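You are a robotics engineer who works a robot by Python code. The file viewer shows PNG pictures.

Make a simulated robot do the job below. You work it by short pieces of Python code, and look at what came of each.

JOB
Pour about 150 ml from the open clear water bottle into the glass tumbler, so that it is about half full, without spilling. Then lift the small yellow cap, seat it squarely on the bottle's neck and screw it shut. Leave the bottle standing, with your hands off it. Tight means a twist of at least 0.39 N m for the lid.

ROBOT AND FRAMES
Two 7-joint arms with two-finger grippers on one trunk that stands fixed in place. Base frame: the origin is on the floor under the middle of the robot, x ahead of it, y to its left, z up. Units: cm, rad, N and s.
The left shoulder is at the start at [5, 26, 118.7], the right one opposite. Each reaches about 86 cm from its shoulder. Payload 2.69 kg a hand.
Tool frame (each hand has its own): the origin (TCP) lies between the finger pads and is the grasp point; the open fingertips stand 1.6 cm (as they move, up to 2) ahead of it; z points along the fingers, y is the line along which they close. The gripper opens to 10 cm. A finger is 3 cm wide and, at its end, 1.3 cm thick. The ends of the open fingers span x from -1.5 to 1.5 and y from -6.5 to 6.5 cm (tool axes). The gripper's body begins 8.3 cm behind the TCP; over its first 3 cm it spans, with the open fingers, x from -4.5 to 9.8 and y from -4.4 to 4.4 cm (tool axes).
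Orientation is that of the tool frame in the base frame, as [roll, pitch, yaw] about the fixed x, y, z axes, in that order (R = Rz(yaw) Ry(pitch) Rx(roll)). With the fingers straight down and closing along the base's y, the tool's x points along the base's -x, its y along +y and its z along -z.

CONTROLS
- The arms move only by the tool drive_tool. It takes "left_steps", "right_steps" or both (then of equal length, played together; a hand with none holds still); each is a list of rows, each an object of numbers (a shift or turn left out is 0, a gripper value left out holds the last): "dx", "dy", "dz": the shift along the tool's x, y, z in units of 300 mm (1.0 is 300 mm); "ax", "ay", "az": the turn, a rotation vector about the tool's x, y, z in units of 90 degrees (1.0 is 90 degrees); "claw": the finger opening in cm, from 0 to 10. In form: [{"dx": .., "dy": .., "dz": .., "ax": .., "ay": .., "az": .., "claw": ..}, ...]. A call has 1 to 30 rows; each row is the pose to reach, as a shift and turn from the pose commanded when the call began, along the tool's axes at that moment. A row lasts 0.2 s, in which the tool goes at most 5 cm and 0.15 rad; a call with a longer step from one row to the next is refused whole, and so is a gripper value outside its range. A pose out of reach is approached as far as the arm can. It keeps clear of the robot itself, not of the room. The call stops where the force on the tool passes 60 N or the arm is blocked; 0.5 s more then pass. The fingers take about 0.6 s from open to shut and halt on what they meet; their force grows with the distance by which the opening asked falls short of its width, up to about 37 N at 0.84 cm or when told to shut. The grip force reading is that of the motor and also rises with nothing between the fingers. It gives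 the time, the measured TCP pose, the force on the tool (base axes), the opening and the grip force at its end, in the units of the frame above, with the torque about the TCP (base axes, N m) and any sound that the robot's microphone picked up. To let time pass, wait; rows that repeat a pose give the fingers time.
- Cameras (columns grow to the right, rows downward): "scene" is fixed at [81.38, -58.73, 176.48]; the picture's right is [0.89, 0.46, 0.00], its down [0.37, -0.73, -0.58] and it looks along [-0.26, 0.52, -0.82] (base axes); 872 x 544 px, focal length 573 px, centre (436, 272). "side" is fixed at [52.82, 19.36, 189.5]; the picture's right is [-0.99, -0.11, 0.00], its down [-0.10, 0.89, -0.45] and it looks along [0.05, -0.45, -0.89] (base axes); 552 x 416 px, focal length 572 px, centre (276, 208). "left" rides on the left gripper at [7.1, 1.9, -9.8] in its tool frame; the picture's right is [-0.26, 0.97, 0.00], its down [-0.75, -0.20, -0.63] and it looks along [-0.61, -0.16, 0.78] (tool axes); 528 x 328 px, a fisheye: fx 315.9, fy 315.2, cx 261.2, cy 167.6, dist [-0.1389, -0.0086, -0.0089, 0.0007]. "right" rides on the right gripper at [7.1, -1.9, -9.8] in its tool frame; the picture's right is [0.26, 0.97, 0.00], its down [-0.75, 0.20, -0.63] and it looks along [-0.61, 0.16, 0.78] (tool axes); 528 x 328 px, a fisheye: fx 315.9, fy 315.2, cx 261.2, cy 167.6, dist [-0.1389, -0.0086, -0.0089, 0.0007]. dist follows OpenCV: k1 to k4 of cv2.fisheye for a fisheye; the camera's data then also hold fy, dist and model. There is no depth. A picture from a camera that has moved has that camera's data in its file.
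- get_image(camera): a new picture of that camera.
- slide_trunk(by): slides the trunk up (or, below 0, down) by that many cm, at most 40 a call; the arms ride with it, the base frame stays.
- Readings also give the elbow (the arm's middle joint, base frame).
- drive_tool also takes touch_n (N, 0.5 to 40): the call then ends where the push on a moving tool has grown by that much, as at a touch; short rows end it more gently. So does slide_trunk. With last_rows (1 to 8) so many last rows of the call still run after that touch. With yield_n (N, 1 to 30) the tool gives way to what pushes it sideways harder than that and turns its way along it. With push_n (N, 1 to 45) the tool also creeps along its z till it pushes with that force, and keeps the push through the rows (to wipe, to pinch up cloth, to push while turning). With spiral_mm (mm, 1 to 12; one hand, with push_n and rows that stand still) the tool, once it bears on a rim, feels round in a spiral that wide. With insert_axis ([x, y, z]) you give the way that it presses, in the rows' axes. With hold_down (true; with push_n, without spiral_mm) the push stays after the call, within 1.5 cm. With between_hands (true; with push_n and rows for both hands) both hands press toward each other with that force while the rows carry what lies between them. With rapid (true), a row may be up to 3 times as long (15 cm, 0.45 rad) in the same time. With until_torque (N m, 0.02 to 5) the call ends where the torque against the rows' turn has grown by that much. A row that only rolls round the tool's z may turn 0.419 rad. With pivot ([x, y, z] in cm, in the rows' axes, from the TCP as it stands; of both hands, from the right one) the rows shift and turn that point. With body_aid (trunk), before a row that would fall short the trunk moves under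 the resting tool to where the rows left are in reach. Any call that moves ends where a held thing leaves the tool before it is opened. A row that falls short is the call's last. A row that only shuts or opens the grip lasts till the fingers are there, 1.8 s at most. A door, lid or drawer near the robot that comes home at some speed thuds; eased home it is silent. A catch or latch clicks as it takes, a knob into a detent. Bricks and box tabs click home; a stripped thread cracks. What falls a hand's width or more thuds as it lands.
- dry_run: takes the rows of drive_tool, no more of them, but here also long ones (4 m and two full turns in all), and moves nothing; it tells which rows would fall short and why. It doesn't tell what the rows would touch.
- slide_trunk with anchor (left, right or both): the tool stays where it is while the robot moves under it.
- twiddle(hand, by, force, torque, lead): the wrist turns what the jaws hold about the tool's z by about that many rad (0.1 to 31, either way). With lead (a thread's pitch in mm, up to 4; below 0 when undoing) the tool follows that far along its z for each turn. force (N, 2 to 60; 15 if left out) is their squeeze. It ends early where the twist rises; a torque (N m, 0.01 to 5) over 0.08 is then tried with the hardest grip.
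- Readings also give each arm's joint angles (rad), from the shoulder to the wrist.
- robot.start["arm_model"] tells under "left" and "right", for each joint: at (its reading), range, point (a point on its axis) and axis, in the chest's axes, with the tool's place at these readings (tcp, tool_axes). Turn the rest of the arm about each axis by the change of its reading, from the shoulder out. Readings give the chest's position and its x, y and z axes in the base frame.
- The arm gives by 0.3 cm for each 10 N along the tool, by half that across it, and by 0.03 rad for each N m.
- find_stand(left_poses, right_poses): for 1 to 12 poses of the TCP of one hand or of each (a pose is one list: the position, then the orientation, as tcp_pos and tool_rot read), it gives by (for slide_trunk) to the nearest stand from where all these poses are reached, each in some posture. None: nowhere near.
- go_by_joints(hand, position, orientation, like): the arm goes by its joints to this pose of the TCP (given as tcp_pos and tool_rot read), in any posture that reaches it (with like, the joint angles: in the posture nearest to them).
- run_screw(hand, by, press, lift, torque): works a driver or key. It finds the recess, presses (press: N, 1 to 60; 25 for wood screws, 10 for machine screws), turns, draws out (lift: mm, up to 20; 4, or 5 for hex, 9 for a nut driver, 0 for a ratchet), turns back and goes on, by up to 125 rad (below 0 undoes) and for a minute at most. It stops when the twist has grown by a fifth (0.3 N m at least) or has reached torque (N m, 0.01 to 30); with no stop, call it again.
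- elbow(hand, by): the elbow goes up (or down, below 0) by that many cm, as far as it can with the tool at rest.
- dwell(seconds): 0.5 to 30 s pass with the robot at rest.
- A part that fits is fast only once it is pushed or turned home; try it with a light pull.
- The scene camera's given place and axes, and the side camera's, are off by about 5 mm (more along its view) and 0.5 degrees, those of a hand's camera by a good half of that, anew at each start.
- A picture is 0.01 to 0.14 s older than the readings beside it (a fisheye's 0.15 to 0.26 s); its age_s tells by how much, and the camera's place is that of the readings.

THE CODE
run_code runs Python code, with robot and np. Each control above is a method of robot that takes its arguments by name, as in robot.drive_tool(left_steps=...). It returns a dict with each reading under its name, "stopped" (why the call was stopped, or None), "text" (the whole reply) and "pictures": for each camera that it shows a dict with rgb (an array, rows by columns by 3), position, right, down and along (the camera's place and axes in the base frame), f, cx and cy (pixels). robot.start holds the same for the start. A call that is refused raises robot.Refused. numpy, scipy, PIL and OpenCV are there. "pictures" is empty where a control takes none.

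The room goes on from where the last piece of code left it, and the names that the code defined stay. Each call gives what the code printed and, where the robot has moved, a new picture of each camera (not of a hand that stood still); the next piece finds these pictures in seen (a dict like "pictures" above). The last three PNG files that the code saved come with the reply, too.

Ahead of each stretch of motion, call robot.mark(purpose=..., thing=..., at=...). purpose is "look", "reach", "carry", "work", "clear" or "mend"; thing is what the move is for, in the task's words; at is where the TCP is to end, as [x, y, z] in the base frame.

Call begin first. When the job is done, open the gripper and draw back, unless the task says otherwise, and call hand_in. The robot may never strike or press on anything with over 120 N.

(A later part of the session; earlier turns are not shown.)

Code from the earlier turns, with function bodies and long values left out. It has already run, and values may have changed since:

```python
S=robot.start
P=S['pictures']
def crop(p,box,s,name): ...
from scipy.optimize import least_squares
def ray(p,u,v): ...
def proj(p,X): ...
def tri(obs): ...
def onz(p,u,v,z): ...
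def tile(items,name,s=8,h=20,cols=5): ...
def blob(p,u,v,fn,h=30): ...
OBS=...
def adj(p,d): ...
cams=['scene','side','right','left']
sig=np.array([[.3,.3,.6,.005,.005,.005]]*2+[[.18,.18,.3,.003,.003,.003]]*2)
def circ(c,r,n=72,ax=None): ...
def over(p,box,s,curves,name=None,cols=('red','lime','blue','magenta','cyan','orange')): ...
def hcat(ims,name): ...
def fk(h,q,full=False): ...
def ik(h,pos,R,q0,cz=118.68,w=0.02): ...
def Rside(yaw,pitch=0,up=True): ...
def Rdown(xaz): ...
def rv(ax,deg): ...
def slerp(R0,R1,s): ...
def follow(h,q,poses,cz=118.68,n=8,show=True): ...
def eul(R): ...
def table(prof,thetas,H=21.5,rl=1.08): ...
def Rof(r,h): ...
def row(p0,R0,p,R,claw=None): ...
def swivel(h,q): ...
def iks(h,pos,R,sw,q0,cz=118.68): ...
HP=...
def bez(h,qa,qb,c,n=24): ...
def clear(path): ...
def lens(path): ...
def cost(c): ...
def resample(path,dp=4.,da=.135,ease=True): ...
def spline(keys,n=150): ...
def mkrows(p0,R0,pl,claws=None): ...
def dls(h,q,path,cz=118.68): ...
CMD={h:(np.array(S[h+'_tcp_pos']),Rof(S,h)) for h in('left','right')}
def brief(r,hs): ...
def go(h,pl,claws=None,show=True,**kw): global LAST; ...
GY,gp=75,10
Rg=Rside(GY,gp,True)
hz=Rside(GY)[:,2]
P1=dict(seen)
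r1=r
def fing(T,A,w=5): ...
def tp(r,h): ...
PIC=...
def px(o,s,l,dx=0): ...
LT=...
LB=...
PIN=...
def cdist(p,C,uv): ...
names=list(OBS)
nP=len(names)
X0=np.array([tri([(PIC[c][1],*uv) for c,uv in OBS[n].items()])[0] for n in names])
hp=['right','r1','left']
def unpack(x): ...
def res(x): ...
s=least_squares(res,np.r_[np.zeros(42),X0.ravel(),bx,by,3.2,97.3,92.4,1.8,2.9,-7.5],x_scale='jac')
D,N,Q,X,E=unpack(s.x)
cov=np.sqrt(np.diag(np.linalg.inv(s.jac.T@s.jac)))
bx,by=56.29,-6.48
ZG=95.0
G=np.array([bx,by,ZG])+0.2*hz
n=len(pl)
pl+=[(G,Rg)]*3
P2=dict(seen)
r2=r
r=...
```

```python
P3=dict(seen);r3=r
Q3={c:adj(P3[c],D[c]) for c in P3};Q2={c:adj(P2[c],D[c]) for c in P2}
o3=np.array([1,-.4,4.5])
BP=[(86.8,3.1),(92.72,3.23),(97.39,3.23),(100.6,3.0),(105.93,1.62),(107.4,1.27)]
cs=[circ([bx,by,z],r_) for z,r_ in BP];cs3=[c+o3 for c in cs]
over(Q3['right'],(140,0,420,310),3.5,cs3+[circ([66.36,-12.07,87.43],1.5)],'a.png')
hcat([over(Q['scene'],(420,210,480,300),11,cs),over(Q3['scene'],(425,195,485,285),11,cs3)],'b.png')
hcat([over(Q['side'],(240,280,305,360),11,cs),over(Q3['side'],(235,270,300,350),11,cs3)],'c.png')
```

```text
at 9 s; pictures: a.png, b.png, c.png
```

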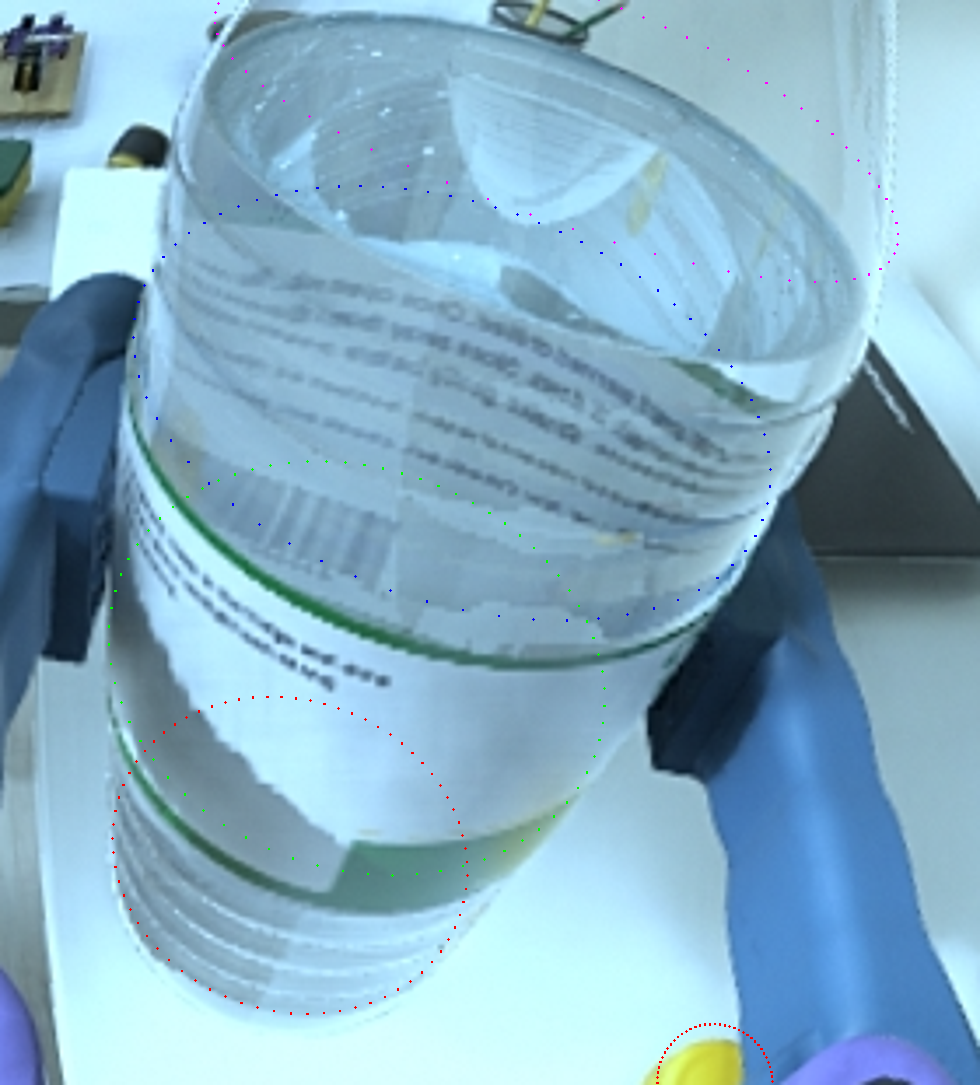

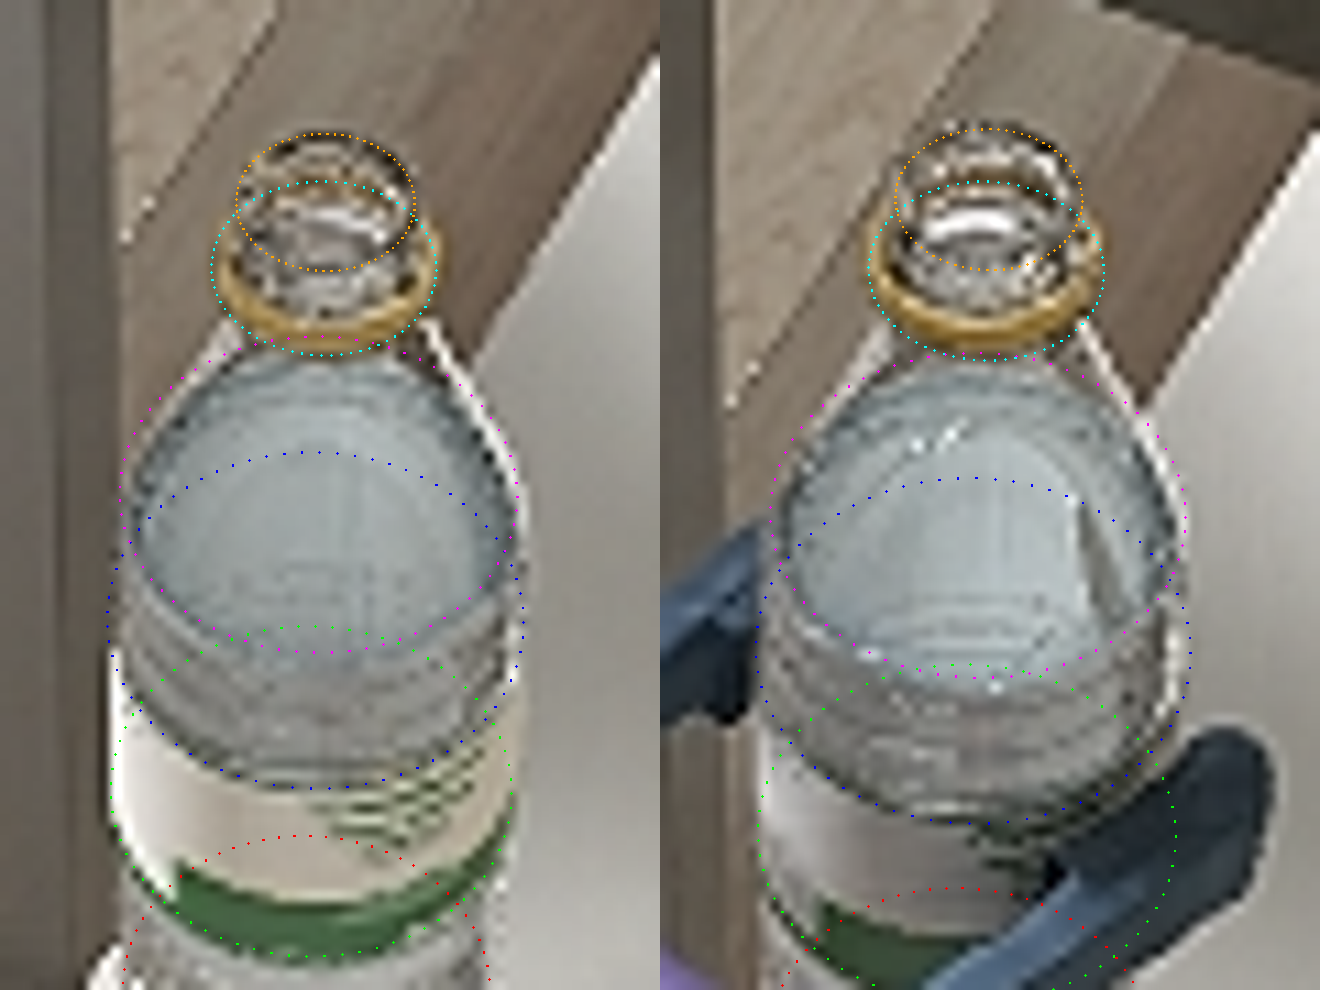

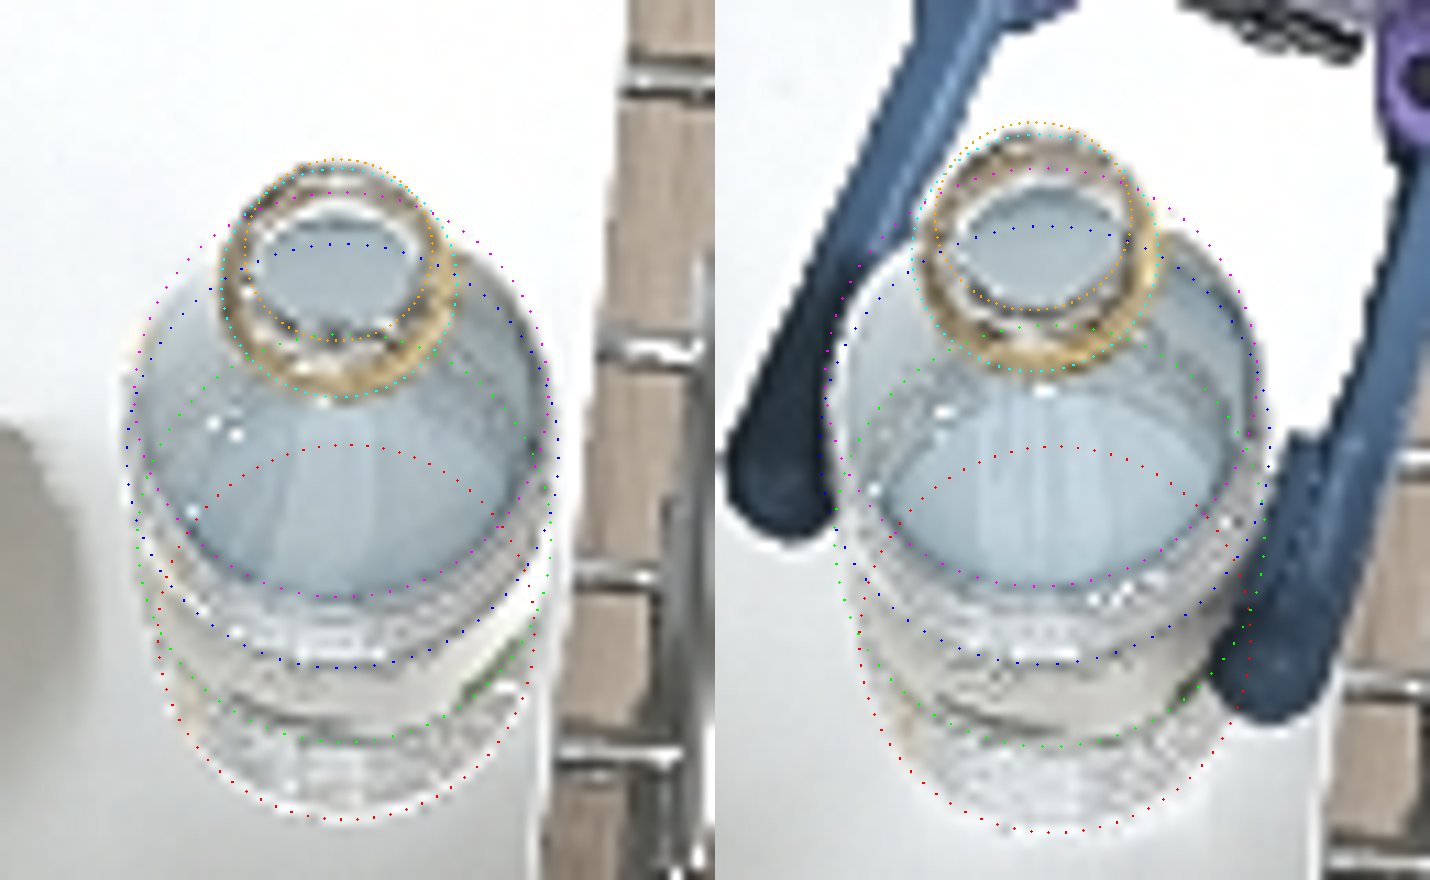

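```python
for n,r_,p in [('0',S,P['right']),('1',r1,P1['right']),('2',r2,P2['right']),('3',r3,P3['right'])]:
    T,A=tp(r_,'right');F=fk('right',r_['right_joint angles'])[0]+r_['chest position']
    print(n,(A.T@(p['position']-T)).round(2),'tcp',T,'from cam',(p['position']-A@[7.1,-1.9,-9.8]).round(2),'fk',F.round(2))
tile([(P2['right'],166,23,'FL'),(P2['right'],22,76,'desk'),(P3['right'],158,48,'FL'),(P3['right'],23,91,'desk')],'a.png',s=10,h=15,cols=4)
over(Q2['right'],(140,0,420,310),3.5,cs,'b.png')
```

```text
0 [ 7.1  -1.9  -9.52] tcp [ 36.9  -24.97 123.99] from cam [ 36.9  -24.97 123.71] fk [ 36.8  -24.95 123.82]
1 [ 7.25 -1.75 -9.75] tcp [ 54.33 -14.17  95.05] from cam [ 54.49 -14.14  95.19] fk [ 54.28 -14.11  95.05]
2 [ 7.07 -1.95 -9.79] tcp [56.42 -6.25 95.  ] from cam [56.37 -6.23 94.97] fk [56.34 -6.21 94.98]
3 [ 7.1  -1.87 -9.88] tcp [57.36 -6.68 99.49] from cam [57.36 -6.76 99.5 ] fk [57.3  -6.66 99.56]
at 9 s; pictures: a.png, b.png
```

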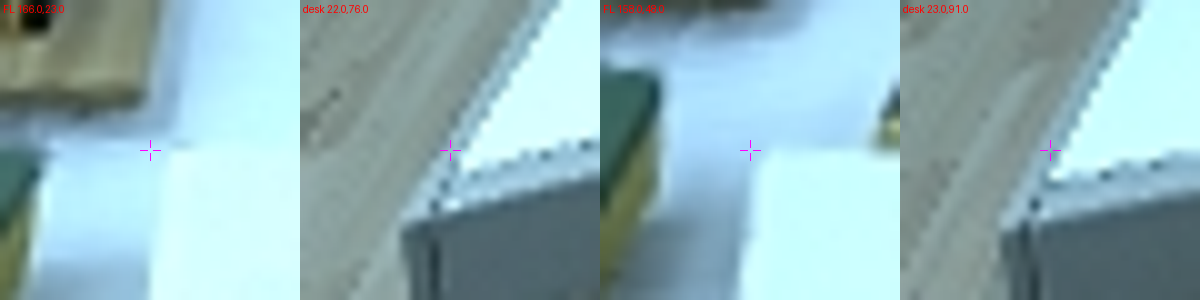

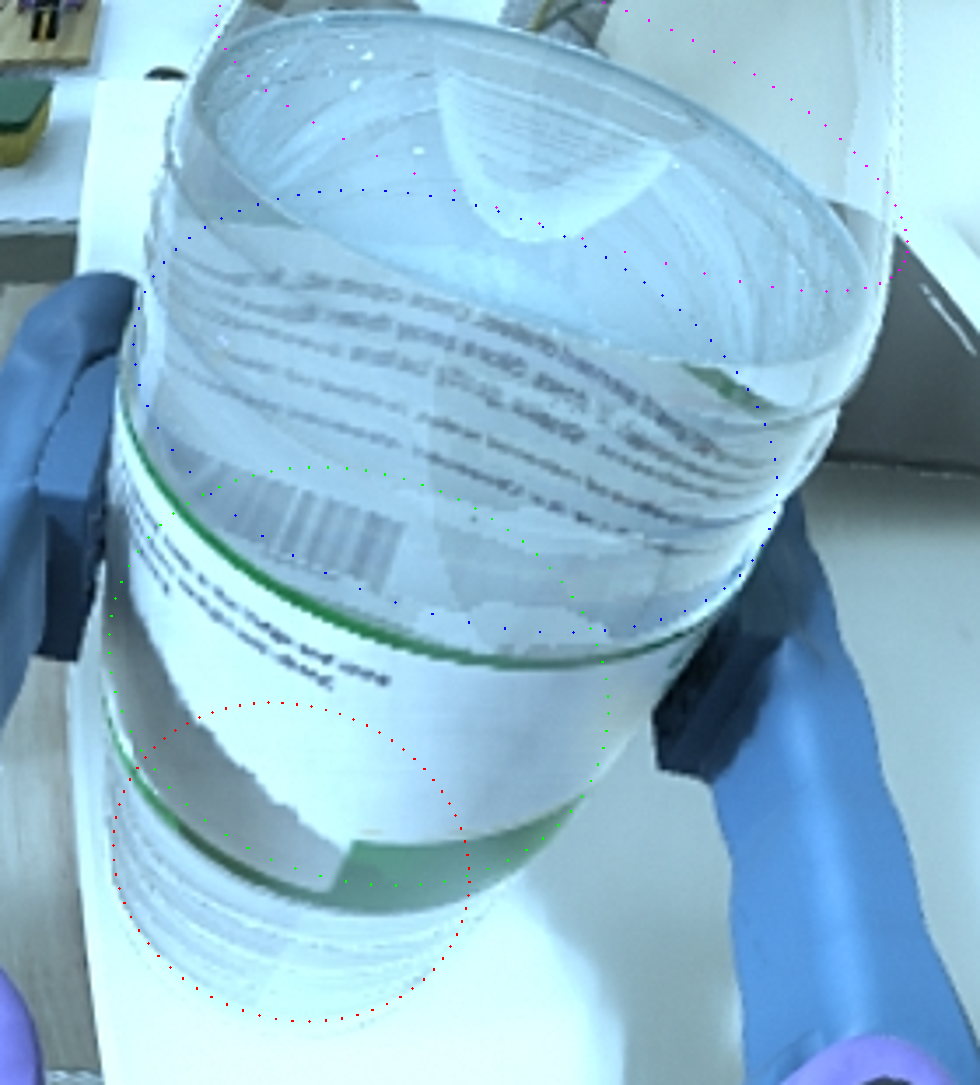

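```python
CO={'right':np.array([7.1,-1.9,-9.8]),'left':np.array([7.1,1.9,-9.8])}
def ftp(r,h):
    T,A=tp(r,h);F,B=fk(h,r[h+'_joint angles']);return (T+2*(F+[0,0,r['chest position'][2]]))/3,A
def fuse(r,h,p):
    T,A=ftp(r,h);q=dict(p);q['position']=.75*(T+A@CO[h])+.25*p['position'];return q
PIC={'scene':('scene',P['scene']),'side':('side',P['side']),'right':('right',fuse(S,'right',P['right'])),'left':('left',fuse(S,'left',P['left'])),
'r1':('right',fuse(r1,'right',P1['right'])),'r2':('right',fuse(r2,'right',P2['right'])),'r3':('right',fuse(r3,'right',P3['right']))}
OBS['FL'].update(r2=(168,23),r3=(158.7,48));OBS['desk'].update(r2=(22.3,78.7),r3=(22.5,94.2))
LT['r2']=px((140,0),3.5,[(125,415),(175,505),(250,575),(350,628),(450,656),(550,664),(650,650),(700,625)])
LB['r2']=px((140,0),3.5,[(125,755),(190,832),(270,880),(325,897),(400,905),(480,890)])
WL={'r2':px((140,0),3.5,[(205,100),(240,38),(370,13),(500,30),(620,70),(750,148),(830,225),(864,300),(835,352),(770,364),(600,338),(450,287),(300,212),(235,160)])}
PIN=[(c,ftp(rr,h),sg,uv) for c,rr,h in [('r1',r1,'right'),('right',S,'right')] for sg,uv in [(-1,(110.9,296.3)),(1,(393.8,322.5))]]+[('left',ftp(S,'left'),-1,(134.4,321.7)),('left',ftp(S,'left'),1,(399.4,295.4))]+[(c,ftp(r1,'right'),sg,uv) for c,_,sg,uv in PIN[6:]]
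hp=['right','r1','left','r2','r3'];nH=24+6*len(hp)
def unpack(x):
    Dd=dict(zip(cams,x[:24].reshape(4,6)));N=dict(zip(hp,x[24:nH].reshape(-1,6)))
    return Dd,N,{n:adj(p,Dd[c]+N.get(n,0)) for n,(c,p) in PIC.items()},x[nH:nH+3*nP].reshape(-1,3),x[nH+3*nP:]
def res(x):
    Dd,N,Q,X,E=unpack(x);r=[]
    for j,n in enumerate(names):
        for c,uv in OBS[n].items(): r+=list((proj(Q[c],X[j])[0]-uv)/(0.9 if n in('FR','FL','BL','T','handle') else .4))
    for c in LT:
        k=1.5 if c=='r2' else .6
        r+=list(cdist(Q[c],circ([E[0],E[1],E[3]],E[2]),LT[c])/k)+list(cdist(Q[c],circ([E[0],E[1],E[4]],E[2]),LB[c])/k)
    r+=list(cdist(Q['r2'],circ([E[0],E[1],E[8]],E[9]),WL['r2'])/2.5)
    for c,(T,A),sg,uv in PIN: r+=list((proj(Q[c],T+A@(E[5:8]*[1,sg,1]))[0]-uv)/(.6 if c in('scene','side') else 2))
    r+=list((X[names.index('ring'),:2]-E[:2])/.03)
    r+=list((x[:24].reshape(4,6)/sig).ravel())+list((x[24:nH].reshape(-1,6)/[.05,.05,.05,.0015,.0015,.0015]).ravel()); r+=[(X[0,2]-X[1,2])/.05,(X[0,2]-X[2,2])/.05]
    return np.array(r)
s=least_squares(res,np.r_[np.zeros(nH),X.ravel(),E,100.2,2.9],x_scale='jac')
D,N,Q,X,E=unpack(s.x);print(s.cost,len(s.fun),{c:D[c].round(4).tolist() for c in D},{c:N[c].round(3).tolist() for c in N})
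cov=np.sqrt(np.diag(np.linalg.inv(s.jac.T@s.jac)))
for j,n in enumerate(names):print(n,X[j].round(2),cov[nH+3*j:nH+3+3*j].round(2))
print(E.round(2),cov[-10:].round(2))
gx,gy,gz=X[names.index('rim')]
gs=[circ([gx,gy,z],r_) for z,r_ in [(gz,3.75),(X[0,2],3.5),(X[0,2]+1.2,3.35)]]
hcat([over(Q['scene'],(525,410,605,500),9,gs),over(Q['side'],(100,175,170,250),11,gs)],'c.png')
```

```text
39.25721863077188 229 {'scene': [-0.5903, -0.1476, 0.2524, 0.0028, -0.0001, 0.0055], 'side': [0.0446, -0.2555, -0.0271, 0.0016, -0.0002, -0.0049], 'right': [0.1767, 0.1777, 0.1015, -0.0041, 0.0022, 0.0011], 'left': [-0.09, 0.0458, -0.265, -0.0017, 0.0004, -0.0]} {'right': [0.024, 0.026, -0.006, -0.001, 0.002, 0.001], 'r1': [-0.016, 0.062, 0.023, -0.002, -0.002, -0.002], 'left': [-0.007, 0.004, -0.007, -0.0, 0.0, -0.0], 'r2': [-0.002, -0.052, -0.014, 0.001, 0.0, 0.001], 'r3': [0.008, -0.022, -0.0, 0.001, 0.0, 0.001]}
FR [ 52.92 -53.91  86.1 ] [0.12 0.17 0.15]
FL [52.62 25.69 86.09] [0.11 0.19 0.14]
BL [97.4  25.95 86.1 ] [0.22 0.24 0.15]
lab [ 71.8  -34.02  92.47] [0.08 0.11 0.14]
dis [67.06 11.91 87.89] [0.1  0.11 0.16]
T [67.12  6.5  88.18] [0.13 0.13 0.24]
cap [ 66.35 -12.05  87.34] [0.08 0.09 0.14]
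rim [ 84.87 -26.21  95.09] [0.11 0.1  0.16]
ring [ 56.28  -6.43 105.86] [0.05 0.08 0.13]
desk [19.23 33.34 74.4 ] [0.23 0.37 0.31]
handle [ 50.07 -22.36  75.85] [0.14 0.17 0.39]
[ 56.27  -6.46   3.23  97.3   92.64   1.29   3.18  -7.62 100.06   2.87] [0.05 0.07 0.03 0.09 0.09 0.1  0.04 0.1  0.1  0.04]
at 9 s; pictures: c.png
```

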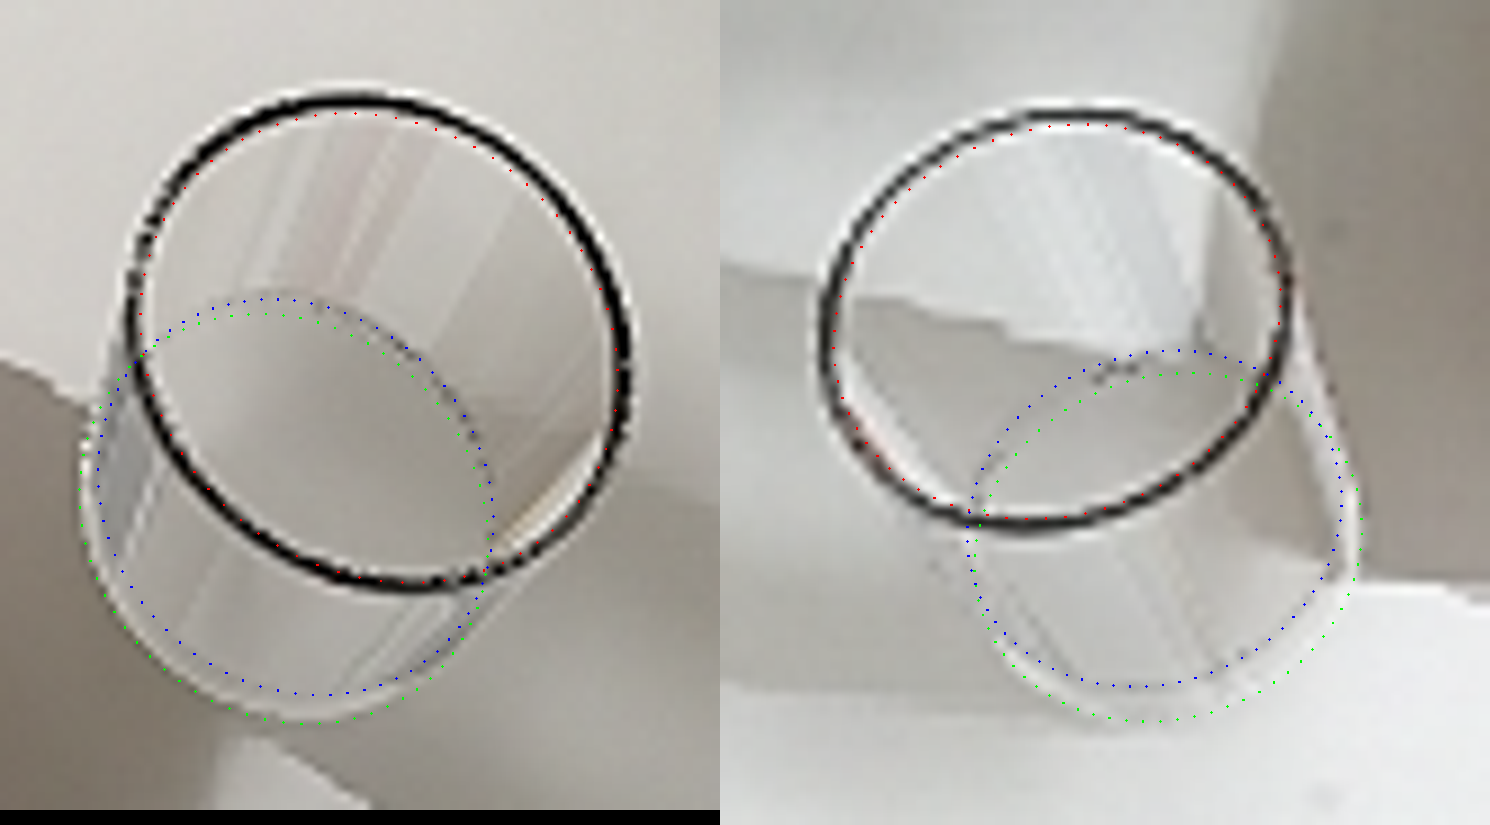

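```python
ZT=86.1;bx,by=56.27,-6.46;capxy=np.array([66.35,-12.05]);HB=21.25
Mt=Rg.T@(np.array([bx,by,ZT+HB])-G-[.03,.07,0]);Ut=Rg.T@np.array([0,0,1.])
AY=43;ax=Rside(AY)[:,2];d=np.cross(ax,[0,0,1]);Z=np.array([0,0,1.])
def Rp(th,sp): return rv(ax,th)@Rside(sp,gp)
def lipz(th): return np.interp(th,[50,55,62,68,73,78,85,95],[104.6,103.1,100.9,98.9,97.7,97.2,96.9,96.8])
def pour(th,sp=None,back=1.5):
    if sp is None: sp=np.interp(th,[50,62,72],[30,23,20])
    R=Rp(th,sp);t=np.radians(th);n=d*np.cos(t)-Z*np.sin(t)
    lip=np.array([gx,gy,lipz(th)])-back*d
    return lip-1.15*n-R@Mt,R
oprof=np.array([(0,2.9),(0.7,3.2),(5,3.23),(10,3.23),(13.5,3.2),(15,2.9),(17,2.2),(18.8,1.4),(19.3,1.7),(20,1.65),(21.25,1.3)])
def bpts(T,R):
    u=R@Ut;m=T+R@Mt
    return np.concatenate([circ(m-u*(HB-h),np.interp(h,*oprof.T),24,u) for h in np.r_[0,.7,np.arange(2,HB,.5),HB]])
def pclear(path):
    B=np.concatenate([bpts(*p) for p in path]);H=np.concatenate([T+HP@A.T for T,A in path]);A_=np.r_[B,H]
    cyl=lambda p,c,r_,z:np.hypot(np.maximum(np.hypot(p[:,0]-c[0],p[:,1]-c[1])-r_,0),np.maximum(p[:,2]-z,0)).min()
    box=np.linalg.norm(np.maximum(np.abs(A_-[71.8,-34,86])-[5.5,8.8,7],0),axis=1).min()
    return dict(table=A_[:,2].min()-ZT,glass=cyl(A_,(gx,gy),4.05,gz),cap=cyl(A_,capxy,1.6,87.5),box=box)
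keys=[CMD['right'],(np.array([65,-11,99.8]),Rp(14,66)),(np.array([72.5,-15.8,98.8]),Rp(37,46)),pour(55),pour(62)]
path=spline(keys,40);print([k[0].round(1) for k in keys]);print(pclear(path),pclear([pour(t) for t in range(62,95,2)]))
qs=dls('right',r['right_joint angles'],path+[pour(t) for t in range(64,95,3)]);print(qs[::5].round(2))
pl=resample(path,1.6,.06);print(len(pl))
print(robot.dry_run(right_steps=mkrows(*CMD['right'],pl+[pour(80),pour(95)]))['text'])
T,A=pour(85)
over(Q['scene'],(380,260,680,544),3,[bpts(T,A),T+HP@A.T],'a.png')
```

```text
[array([57.3, -6.7, 99.5]), array([ 65. , -11. ,  99.8]), array([ 72.5, -15.8,  98.8]), array([ 76.7, -17.1,  96.9]), array([ 76.2, -16.6,  96. ])]
{'table': np.float64(3.289614215270433), 'glass': np.float64(2.4987911377762115), 'cap': np.float64(2.7796401646442552), 'box': np.float64(1.222303539258784)} {'table': np.float64(2.2678012163432726), 'glass': np.float64(0.9899384621784348), 'cap': np.float64(2.779492597998898), 'box': np.float64(2.175592890309332)}
[[ 1.21  0.75 -1.51  1.53 -0.26  0.51 -1.66]
 [ 1.17  0.71 -1.45  1.35 -0.16  0.59 -1.63]
 [ 1.16  0.66 -1.41  1.2  -0.08  0.62 -1.56]
 [ 1.16  0.64 -1.41  1.12 -0.02  0.59 -1.46]
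 [ 1.18  0.63 -1.44  1.09  0.03  0.5  -1.33]
 [ 1.24  0.62 -1.52  1.06  0.06  0.4  -1.17]
 [ 1.34  0.58 -1.66  1.    0.09  0.33 -0.96]
 [ 1.43  0.53 -1.84  0.96  0.13  0.29 -0.72]
 [ 1.51  0.5  -2.    0.97  0.19  0.29 -0.51]
 [ 1.55  0.46 -2.11  0.9   0.27  0.44 -0.26]
 [ 1.58  0.43 -2.16  0.8   0.33  0.63 -0.02]]
27
every row is in reach
at 9 s; pictures: scene, side, a.png
```

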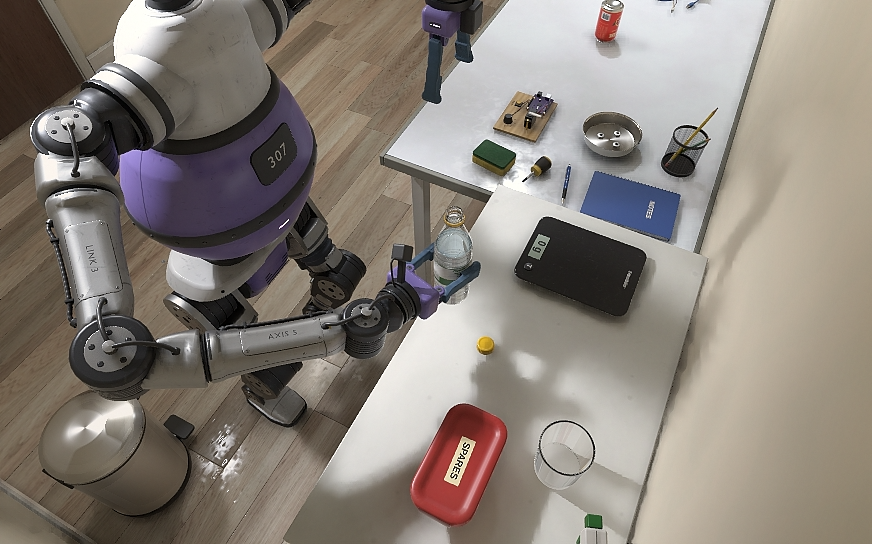

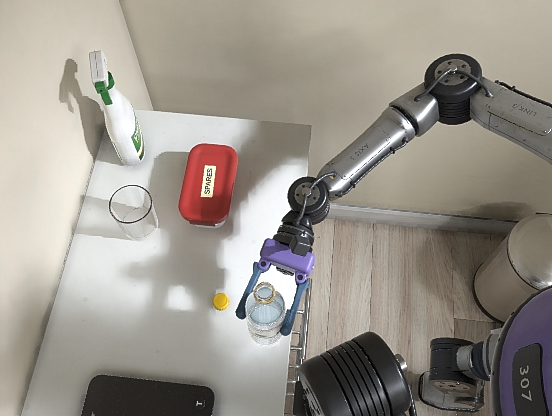

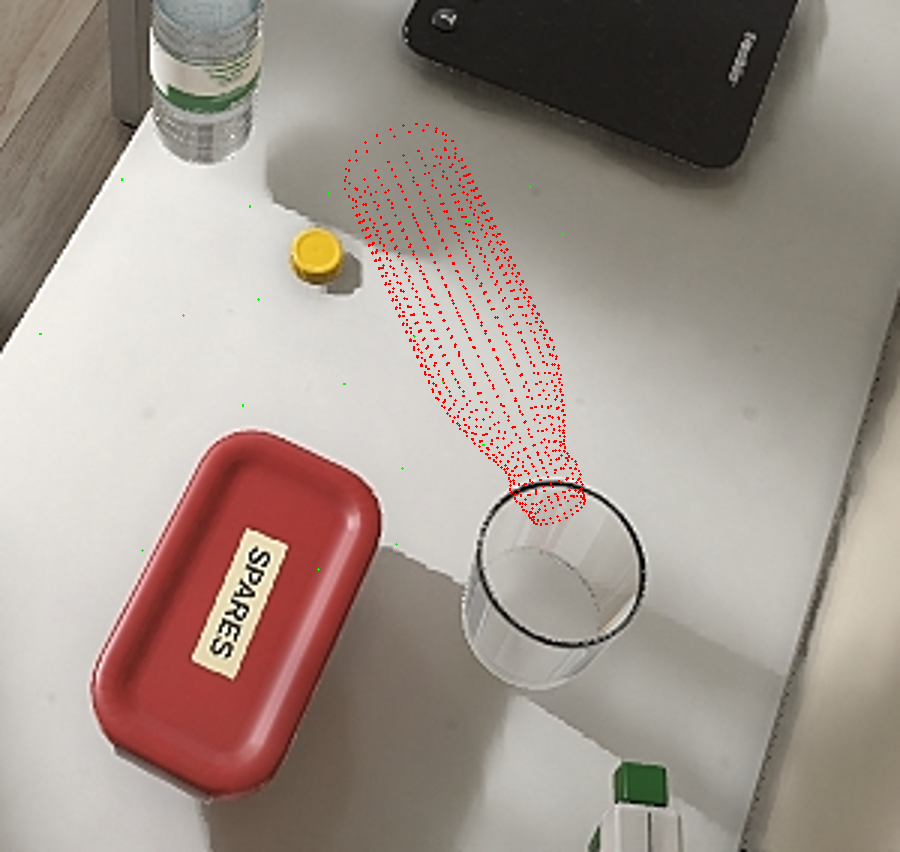

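```python
HP=np.array([[x,y,1.6] for x in(-1.5,1.5) for y in(-6.5,6.5)]+[[x,y,z] for x in(-4.5,0,4.5) for y in(-4.4,4.4) for z in(-8.3,-11,-14)]+[[9.8,y,z] for y in(-4.4,1) for z in(-8.3,-13)]+[[x,y,z] for x in(-6.5,0,6.5) for y in(-4.8,4.8) for z in(-19,-23)])
c=pclear(path);print(c,pclear([pour(t) for t in range(62,95,2)]))
if c['box']>2:
    robot.mark(purpose='carry',thing='water bottle',at=pl[-1][0].round(1).tolist())
    r=go('right',pl)
    w0=robot.dwell(seconds=3);brief(w0,['right'])
```

```text
{'table': np.float64(3.289614215270433), 'glass': np.float64(2.4987911377762115), 'cap': np.float64(2.7796401646442552), 'box': np.float64(0.8584222873619926)} {'table': np.float64(2.2678012163432726), 'glass': np.float64(0.9899384621784348), 'cap': np.float64(2.779492597998898), 'box': np.float64(2.2362241977133404)}
at 9 s; pictures: none, as the robot has not moved
```

```python
def boxd(A_): return np.linalg.norm(np.maximum(np.abs(A_-[71.8,-34,86])-[5.5,8.8,7],0),axis=1)
for T,A in path[::4]+[pour(t) for t in (62,68,74,80,88)]:
    H=T+HP@A.T;b=boxd(H);i=b.argmin();print(T.round(1),b[i].round(1),HP[i],H[i].round(1))
keys=[CMD['right'],(np.array([65,-9.5,101]),Rp(14,62)),(np.array([72.5,-14.3,100.5]),Rp(37,38)),pour(55,23),pour(62,20)]
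path=spline(keys,40);print(pclear(path))
qs=dls('right',r['right_joint angles'],path+[pour(t,19) for t in range(64,95,3)]);print(qs[::5].round(2))
```

```text
[57.3 -6.7 99.5] 10.0 [ -6.5   4.8 -19. ] [ 56.8 -27.1  96.4]
[61.4 -8.9 99.7] 6.9 [ -4.5   4.4 -14. ] [ 60.5 -23.9  96.5]
[ 64.9 -10.9  99.8] 4.3 [ -4.5   4.4 -11. ] [ 63.6 -22.7  95.3]
[ 67.6 -12.6  99.7] 2.5 [ -4.5   4.4 -11. ] [ 64.9 -23.9  94.6]
[ 69.6 -14.   99.5] 1.4 [ -4.5   4.4 -11. ] [ 65.5 -24.7  94.1]
[ 71.3 -15.2  99.1] 1.0 [ -4.5   4.4 -11. ] [ 65.7 -25.2  93.8]
[ 73.1 -16.1  98.6] 0.9 [ -4.5   4.4 -11. ] [ 66.  -25.4  93.8]
[ 74.9 -16.8  98.1] 1.1 [ -4.5   4.4 -11. ] [ 66.5 -25.4  94.1]
[ 76.3 -17.2  97.5] 1.4 [ -4.5   4.4 -11. ] [ 66.9 -25.   94.4]
[ 76.7 -17.   96.7] 1.8 [ -4.5   4.4 -11. ] [ 66.5 -24.3  94.6]
[ 76.2 -16.6  96. ] 2.5 [ -4.5   4.4 -11. ] [ 65.7 -23.5  94.7]
[ 75.9 -16.3  95.2] 2.2 [ 0.   4.4 -8.3] [ 70.4 -23.9  94.8]
[ 75.7 -16.1  95.2] 2.4 [ 0.   4.4 -8.3] [ 70.1 -23.6  94.7]
[ 75.6 -15.9  96. ] 2.8 [ 4.5  4.4 -8.3] [ 73.4 -26.1  95.8]
[ 75.6 -15.9  97.5] 3.5 [ 4.5  4.4 -8.3] [ 73.4 -26.   96.5]
{'table': np.float64(3.288754737673443), 'glass': np.float64(2.4987911377761987), 'cap': np.float64(3.334050817787991), 'box': np.float64(2.505469752897783)}
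[[ 1.21  0.75 -1.51  1.53 -0.26  0.51 -1.66]
 [ 1.19  0.72 -1.46  1.41 -0.18  0.49 -1.61]
 [ 1.19  0.68 -1.43  1.33 -0.1   0.45 -1.53]
 [ 1.21  0.67 -1.44  1.3  -0.04  0.35 -1.42]
 [ 1.26  0.67 -1.5   1.28  0.01  0.25 -1.29]
 [ 1.34  0.65 -1.62  1.23  0.08  0.18 -1.13]
 [ 1.44  0.59 -1.8   1.11  0.16  0.18 -0.95]
 [ 1.52  0.52 -1.99  1.01  0.24  0.22 -0.73]
 [ 1.59  0.46 -2.15  0.99  0.32  0.26 -0.51]
 [ 1.59  0.43 -2.21  0.9   0.39  0.45 -0.3 ]
 [ 1.62  0.4  -2.27  0.8   0.45  0.65 -0.05]]
at 9 s; pictures: none, as the robot has not moved
```

```python
keys=[CMD['right'],(np.array([65,-9.5,101.2]),Rp(14,67)),(np.array([72.8,-14.5,100.8]),Rp(37,45)),pour(55,25),pour(62,20)]
path=spline(keys,40);c=pclear(path);pl=resample(path,1.6,.06)
dr=robot.dry_run(right_steps=mkrows(*CMD['right'],pl[:28]+[pour(80),pour(95)]))['text'];print(c,len(pl),dr)
if c['box']>2 and dr.startswith('every'):
    robot.mark(purpose='carry',thing='water bottle',at=pl[-1][0].round(1).tolist())
    r=go('right',pl)
    w0=robot.dwell(seconds=3);brief(w0,['right'])
```

```text
{'table': np.float64(3.2854945204098556), 'glass': np.float64(2.4987911377762138), 'cap': np.float64(3.3340508177879804), 'box': np.float64(2.018229295237635)} 27 every row is in reach
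t 15.2 stopped None chest 118.82 {}
  right {'tcp_pos': [76.26, -16.59, 95.88], 'tool_rot': [-2.052, -0.407, -0.644], 'contact_force': [0.7, -0.2, -4.2], 'moment': [-0.05, -0.01, -0.05], 'opening': 5.99, 'gripper_force': 14.6, 'joint angles': [1.553, 0.489, -2.063, 0.993, 0.168, 0.25, -0.461], 'elbow': [35.18, -40.05, 117.18]}
  off [ 0.01  0.04 -0.12] [ 0.12  0.42 -0.02]
t 18.2 stopped None chest 118.82 {}
  right {'tcp_pos': [76.27, -16.59, 95.9], 'tool_rot': [-2.051, -0.411, -0.645], 'contact_force': [0.0, 0.2, -4.0], 'mean force': [-0.08, -0.15, -4.29], 'moment': [-0.04, -0.05, -0.01], 'opening': 5.99, 'gripper_force': 14.5, 'joint angles': [1.552, 0.489, -2.063, 0.993, 0.168, 0.25, -0.463], 'elbow': [35.18, -40.05, 117.18]}
at 18 s; pictures: scene, right, side
```

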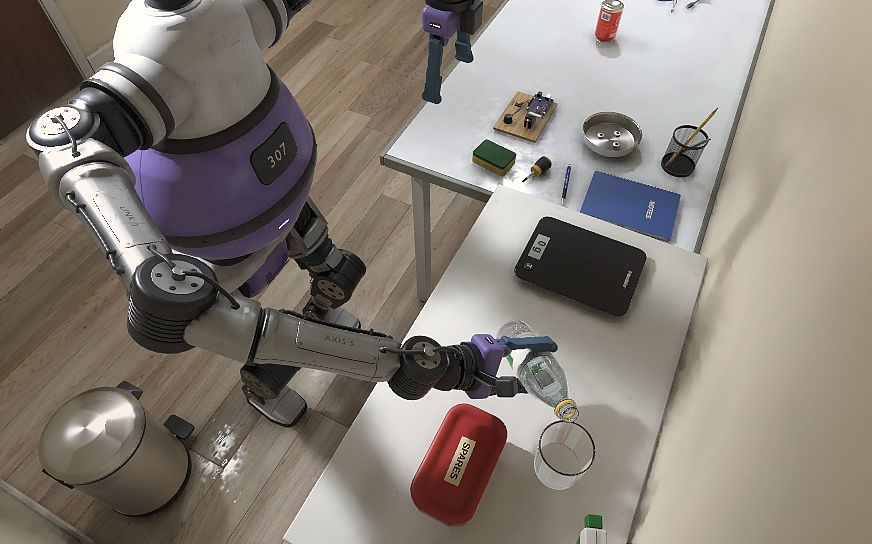

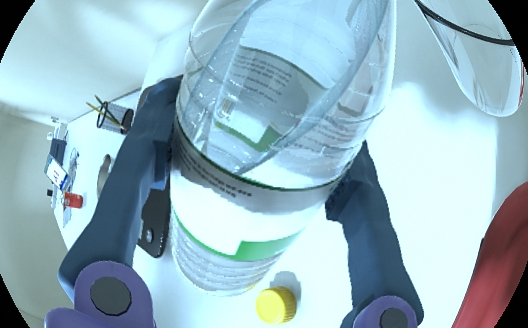

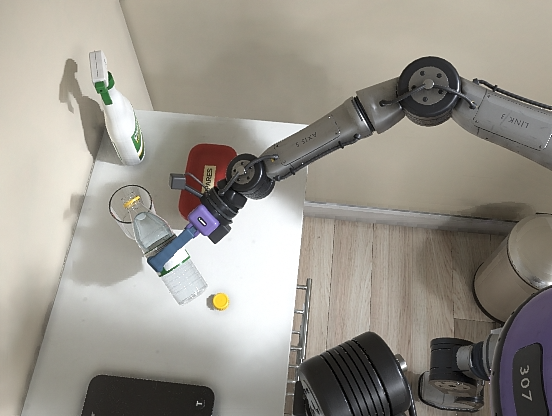

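```python
P4=dict(seen);r4=w0
def cal(c,p,r=None): return adj(fuse(r,c,p) if c in CO else p,D[c])
Q4={c:cal(c,P4[c],r4) for c in P4}
T,A=ftp(r4,'right');u=A@Ut;m=T+A@Mt;print('tilt',np.degrees(np.arccos(u[2])),'mouth',m)
def outline(p,m,u):
    s_=np.cross(u,m-8*u-p['position']);s_/=np.linalg.norm(s_);hs=np.arange(0,HB,.25)
    return np.array([m-u*(HB-h)+k*s_*np.interp(h,*oprof.T) for h in hs for k in(-1,1)])
ims=[]
for c,box in [('scene',(490,310,610,495)),('side',(95,175,215,315))]:
    ims.append(over(Q4[c],box,6,[outline(Q4[c],m,u),circ(m,1.27,36,u),circ(m-1.47*u,1.62,36,u)]))
hcat(ims,'a.png')
over(Q4['right'],(380,0,528,130),6,[circ([gx,gy,z],r_,144) for z,r_ in [(gz,3.9),(86.1,3.5),(87.15,3.35),(91.1,3.56)]],'b.png')
over(Q4['right'],(240,270,320,328),10,[circ([*capxy,z],1.55) for z in (86.1,87.4)],'c.png')
```

```text
tilt 62.160615924054646 mouth [ 83.45004299 -24.72026793 101.83528225]
at 18 s; pictures: a.png, b.png, c.png
```

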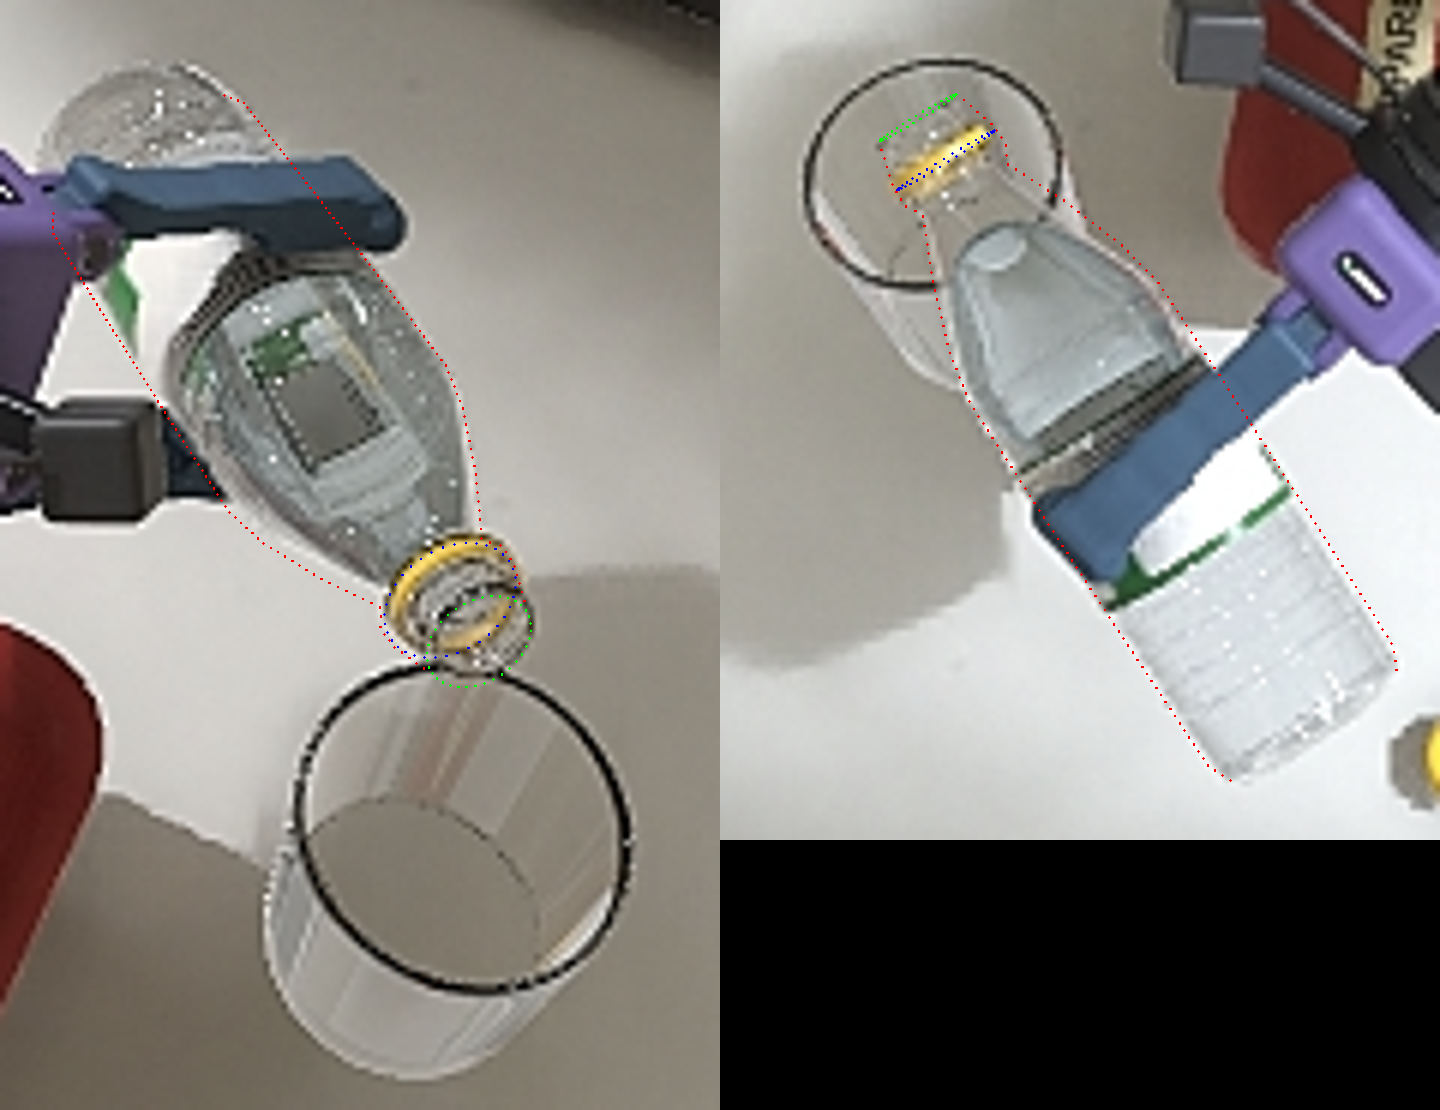

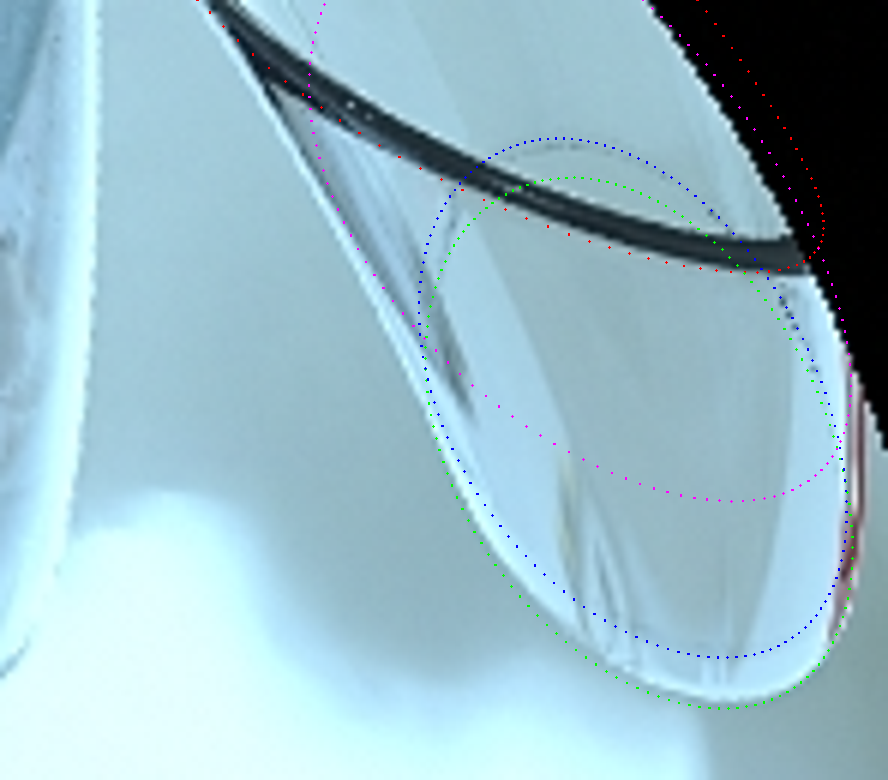

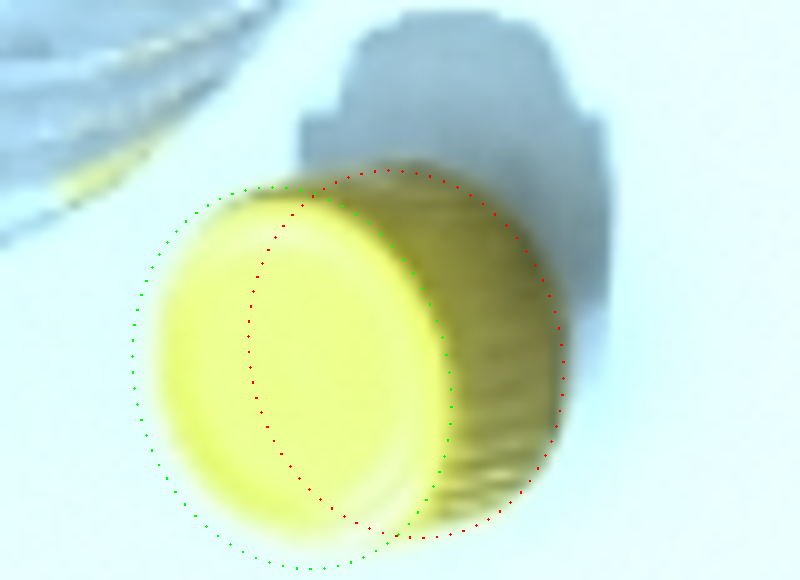

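```python
prof=[(0,2.6),(0.7,3.1),(12.5,3.1),(14,2.92),(15,2.7),(17,1.95),(18.6,1.25),(19,1.1),(21.25,1.1)]
hs=np.arange(.05,HB,.1);rr=np.interp(hs,*zip(*prof));V0=(np.pi*rr[hs<13.96]**2).sum()*.1
def Vat(th,head):
    t=np.radians(th);zl=HB*np.cos(t)-1.1*np.sin(t)+head
    c=np.clip((zl-hs*np.cos(t))/np.sin(t)/rr,-1,1);return (rr**2*(np.pi-np.arccos(c)+c*np.sqrt(1-c*c))).sum()*.1
HH=np.linspace(0,3,16)
def Qw(h):
    y=np.arange(.01,2.2,.02);w=2*np.sqrt(y*(2.2-y));return (w*np.sqrt(2*981*np.maximum(h-y,0))).sum()*.02
def sim(ts,ths,cd=.6,V=0,dth=0):
    out=[]
    for t in np.arange(ts[0],ts[-1],.05):
        th=np.interp(t-.25,ts,ths)+dth;h=np.interp(V0-V,[Vat(th,x) for x in HH],HH);q=cd*Qw(h);V+=q*.05;out.append((t,th,h,q,V))
    return np.array(out)
print(V0,{t:round(V0-Vat(t,0)) for t in range(72,90)})
print(sim([0,.4,1.6,2.2,5.4,11],[62,64,76,79,83,83])[::10].round(1))
def gvol(z,zb=87.15):
    r1_=np.interp(z,[zb,gz],[3.35,3.78]);return np.pi/3*(z-zb)*(3.35**2+3.35*r1_+r1_**2)
def gcirc(z,n=144): return circ([gx,gy,z],np.interp(z,[87.15,gz],[3.35,3.78]),n)
print({z:round(gvol(z)) for z in (88,89,90,90.5,91,91.1,91.5,92,95.1)})
```

```text
416.8648963597375 {72: -33, 73: -26, 74: -18, 75: -10, 76: 1, 77: 12, 78: 26, 79: 43, 80: 62, 81: 82, 82: 104, 83: 126, 84: 149, 85: 172, 86: 195, 87: 219, 88: 242, 89: 264}
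[[ 0.  62.   0.   0.   0. ]
 [ 0.5 63.2  0.   0.   0. ]
 [ 1.  67.5  0.   0.   0. ]
 [ 1.5 72.5  0.   0.   0. ]
 [ 2.  76.8  0.1  0.5  0. ]
 [ 2.5 79.1  0.5  7.2  2. ]
 [ 3.  79.7  0.6  9.   6.1]
 [ 3.5 80.3  0.6 10.8 11.1]
 [ 4.  80.9  0.7 12.7 17. ]
 [ 4.5 81.6  0.7 14.5 23.8]
 [ 5.  82.2  0.8 16.1 31.5]
 [ 5.5 82.8  0.8 17.7 40. ]
 [ 6.  83.   0.7 15.7 48.6]
 [ 6.5 83.   0.7 13.1 55.7]
 [ 7.  83.   0.6 11.  61.6]
 [ 7.5 83.   0.6  9.3 66.6]
 [ 8.  83.   0.5  8.  70.9]
 [ 8.5 83.   0.5  7.  74.7]
 [ 9.  83.   0.5  6.2 77.9]
 [ 9.5 83.   0.4  5.5 80.8]
 [10.  83.   0.4  4.9 83.4]
 [10.5 83.   0.4  4.4 85.7]]
{88: 30, 89: 67, 90: 105, 90.5: 125, 91: 144, 91.1: 148, 91.5: 164, 92: 185, 95.1: 318}
at 18 s; pictures: none, as the robot has not moved
```

```python
def pp(th): return pour(th,20,np.interp(th,[62,74],[1.5,1.2]))
LOG=[]
def snap(c):
    g=robot.get_image(camera=c);p=g['pictures'][c];LOG.append((c,g,p));return g,p
def lv(p,c,name=None):
    cs=[gcirc(z) for z in (88,89,90,91,92)]
    return over(p,{'right':(380,0,528,150),'scene':(515,370,615,500),'side':(95,175,185,265)}[c],6,cs,name)
robot.mark(purpose='work',thing='water bottle, pour into the glass tumbler',at=pp(83)[0].round(1).tolist())
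ths=np.interp(np.arange(1,29)*.2,[0,.4,1.8,2.4,5.6],[62,64,76,79,83])
r=go('right',[pp(t) for t in ths]);rA=r
g,p=snap('right');print({k:g[k] for k in g if k not in('pictures','text')},p['age_s'])
lv(cal('right',p,r),'right','a.png')
```

```text
t 24.0 stopped None chest 118.48 {}
  right {'tcp_pos': [75.79, -16.06, 96.5], 'tool_rot': [-1.985, -0.05, -0.659], 'contact_force': [0.5, -0.4, -3.5], 'moment': [-0.02, -0.06, 0.06], 'opening': 6.03, 'gripper_force': 14.7, 'joint angles': [1.574, 0.44, -2.161, 0.867, 0.328, 0.506, -0.208], 'elbow': [35.31, -38.71, 117.43]}
  off [0.02 0.06 0.01] [0.15 0.08 0.04]
{'stopped': None, 'taken': ''} 0.182
at 25 s; pictures: scene, right, side, a.png
```

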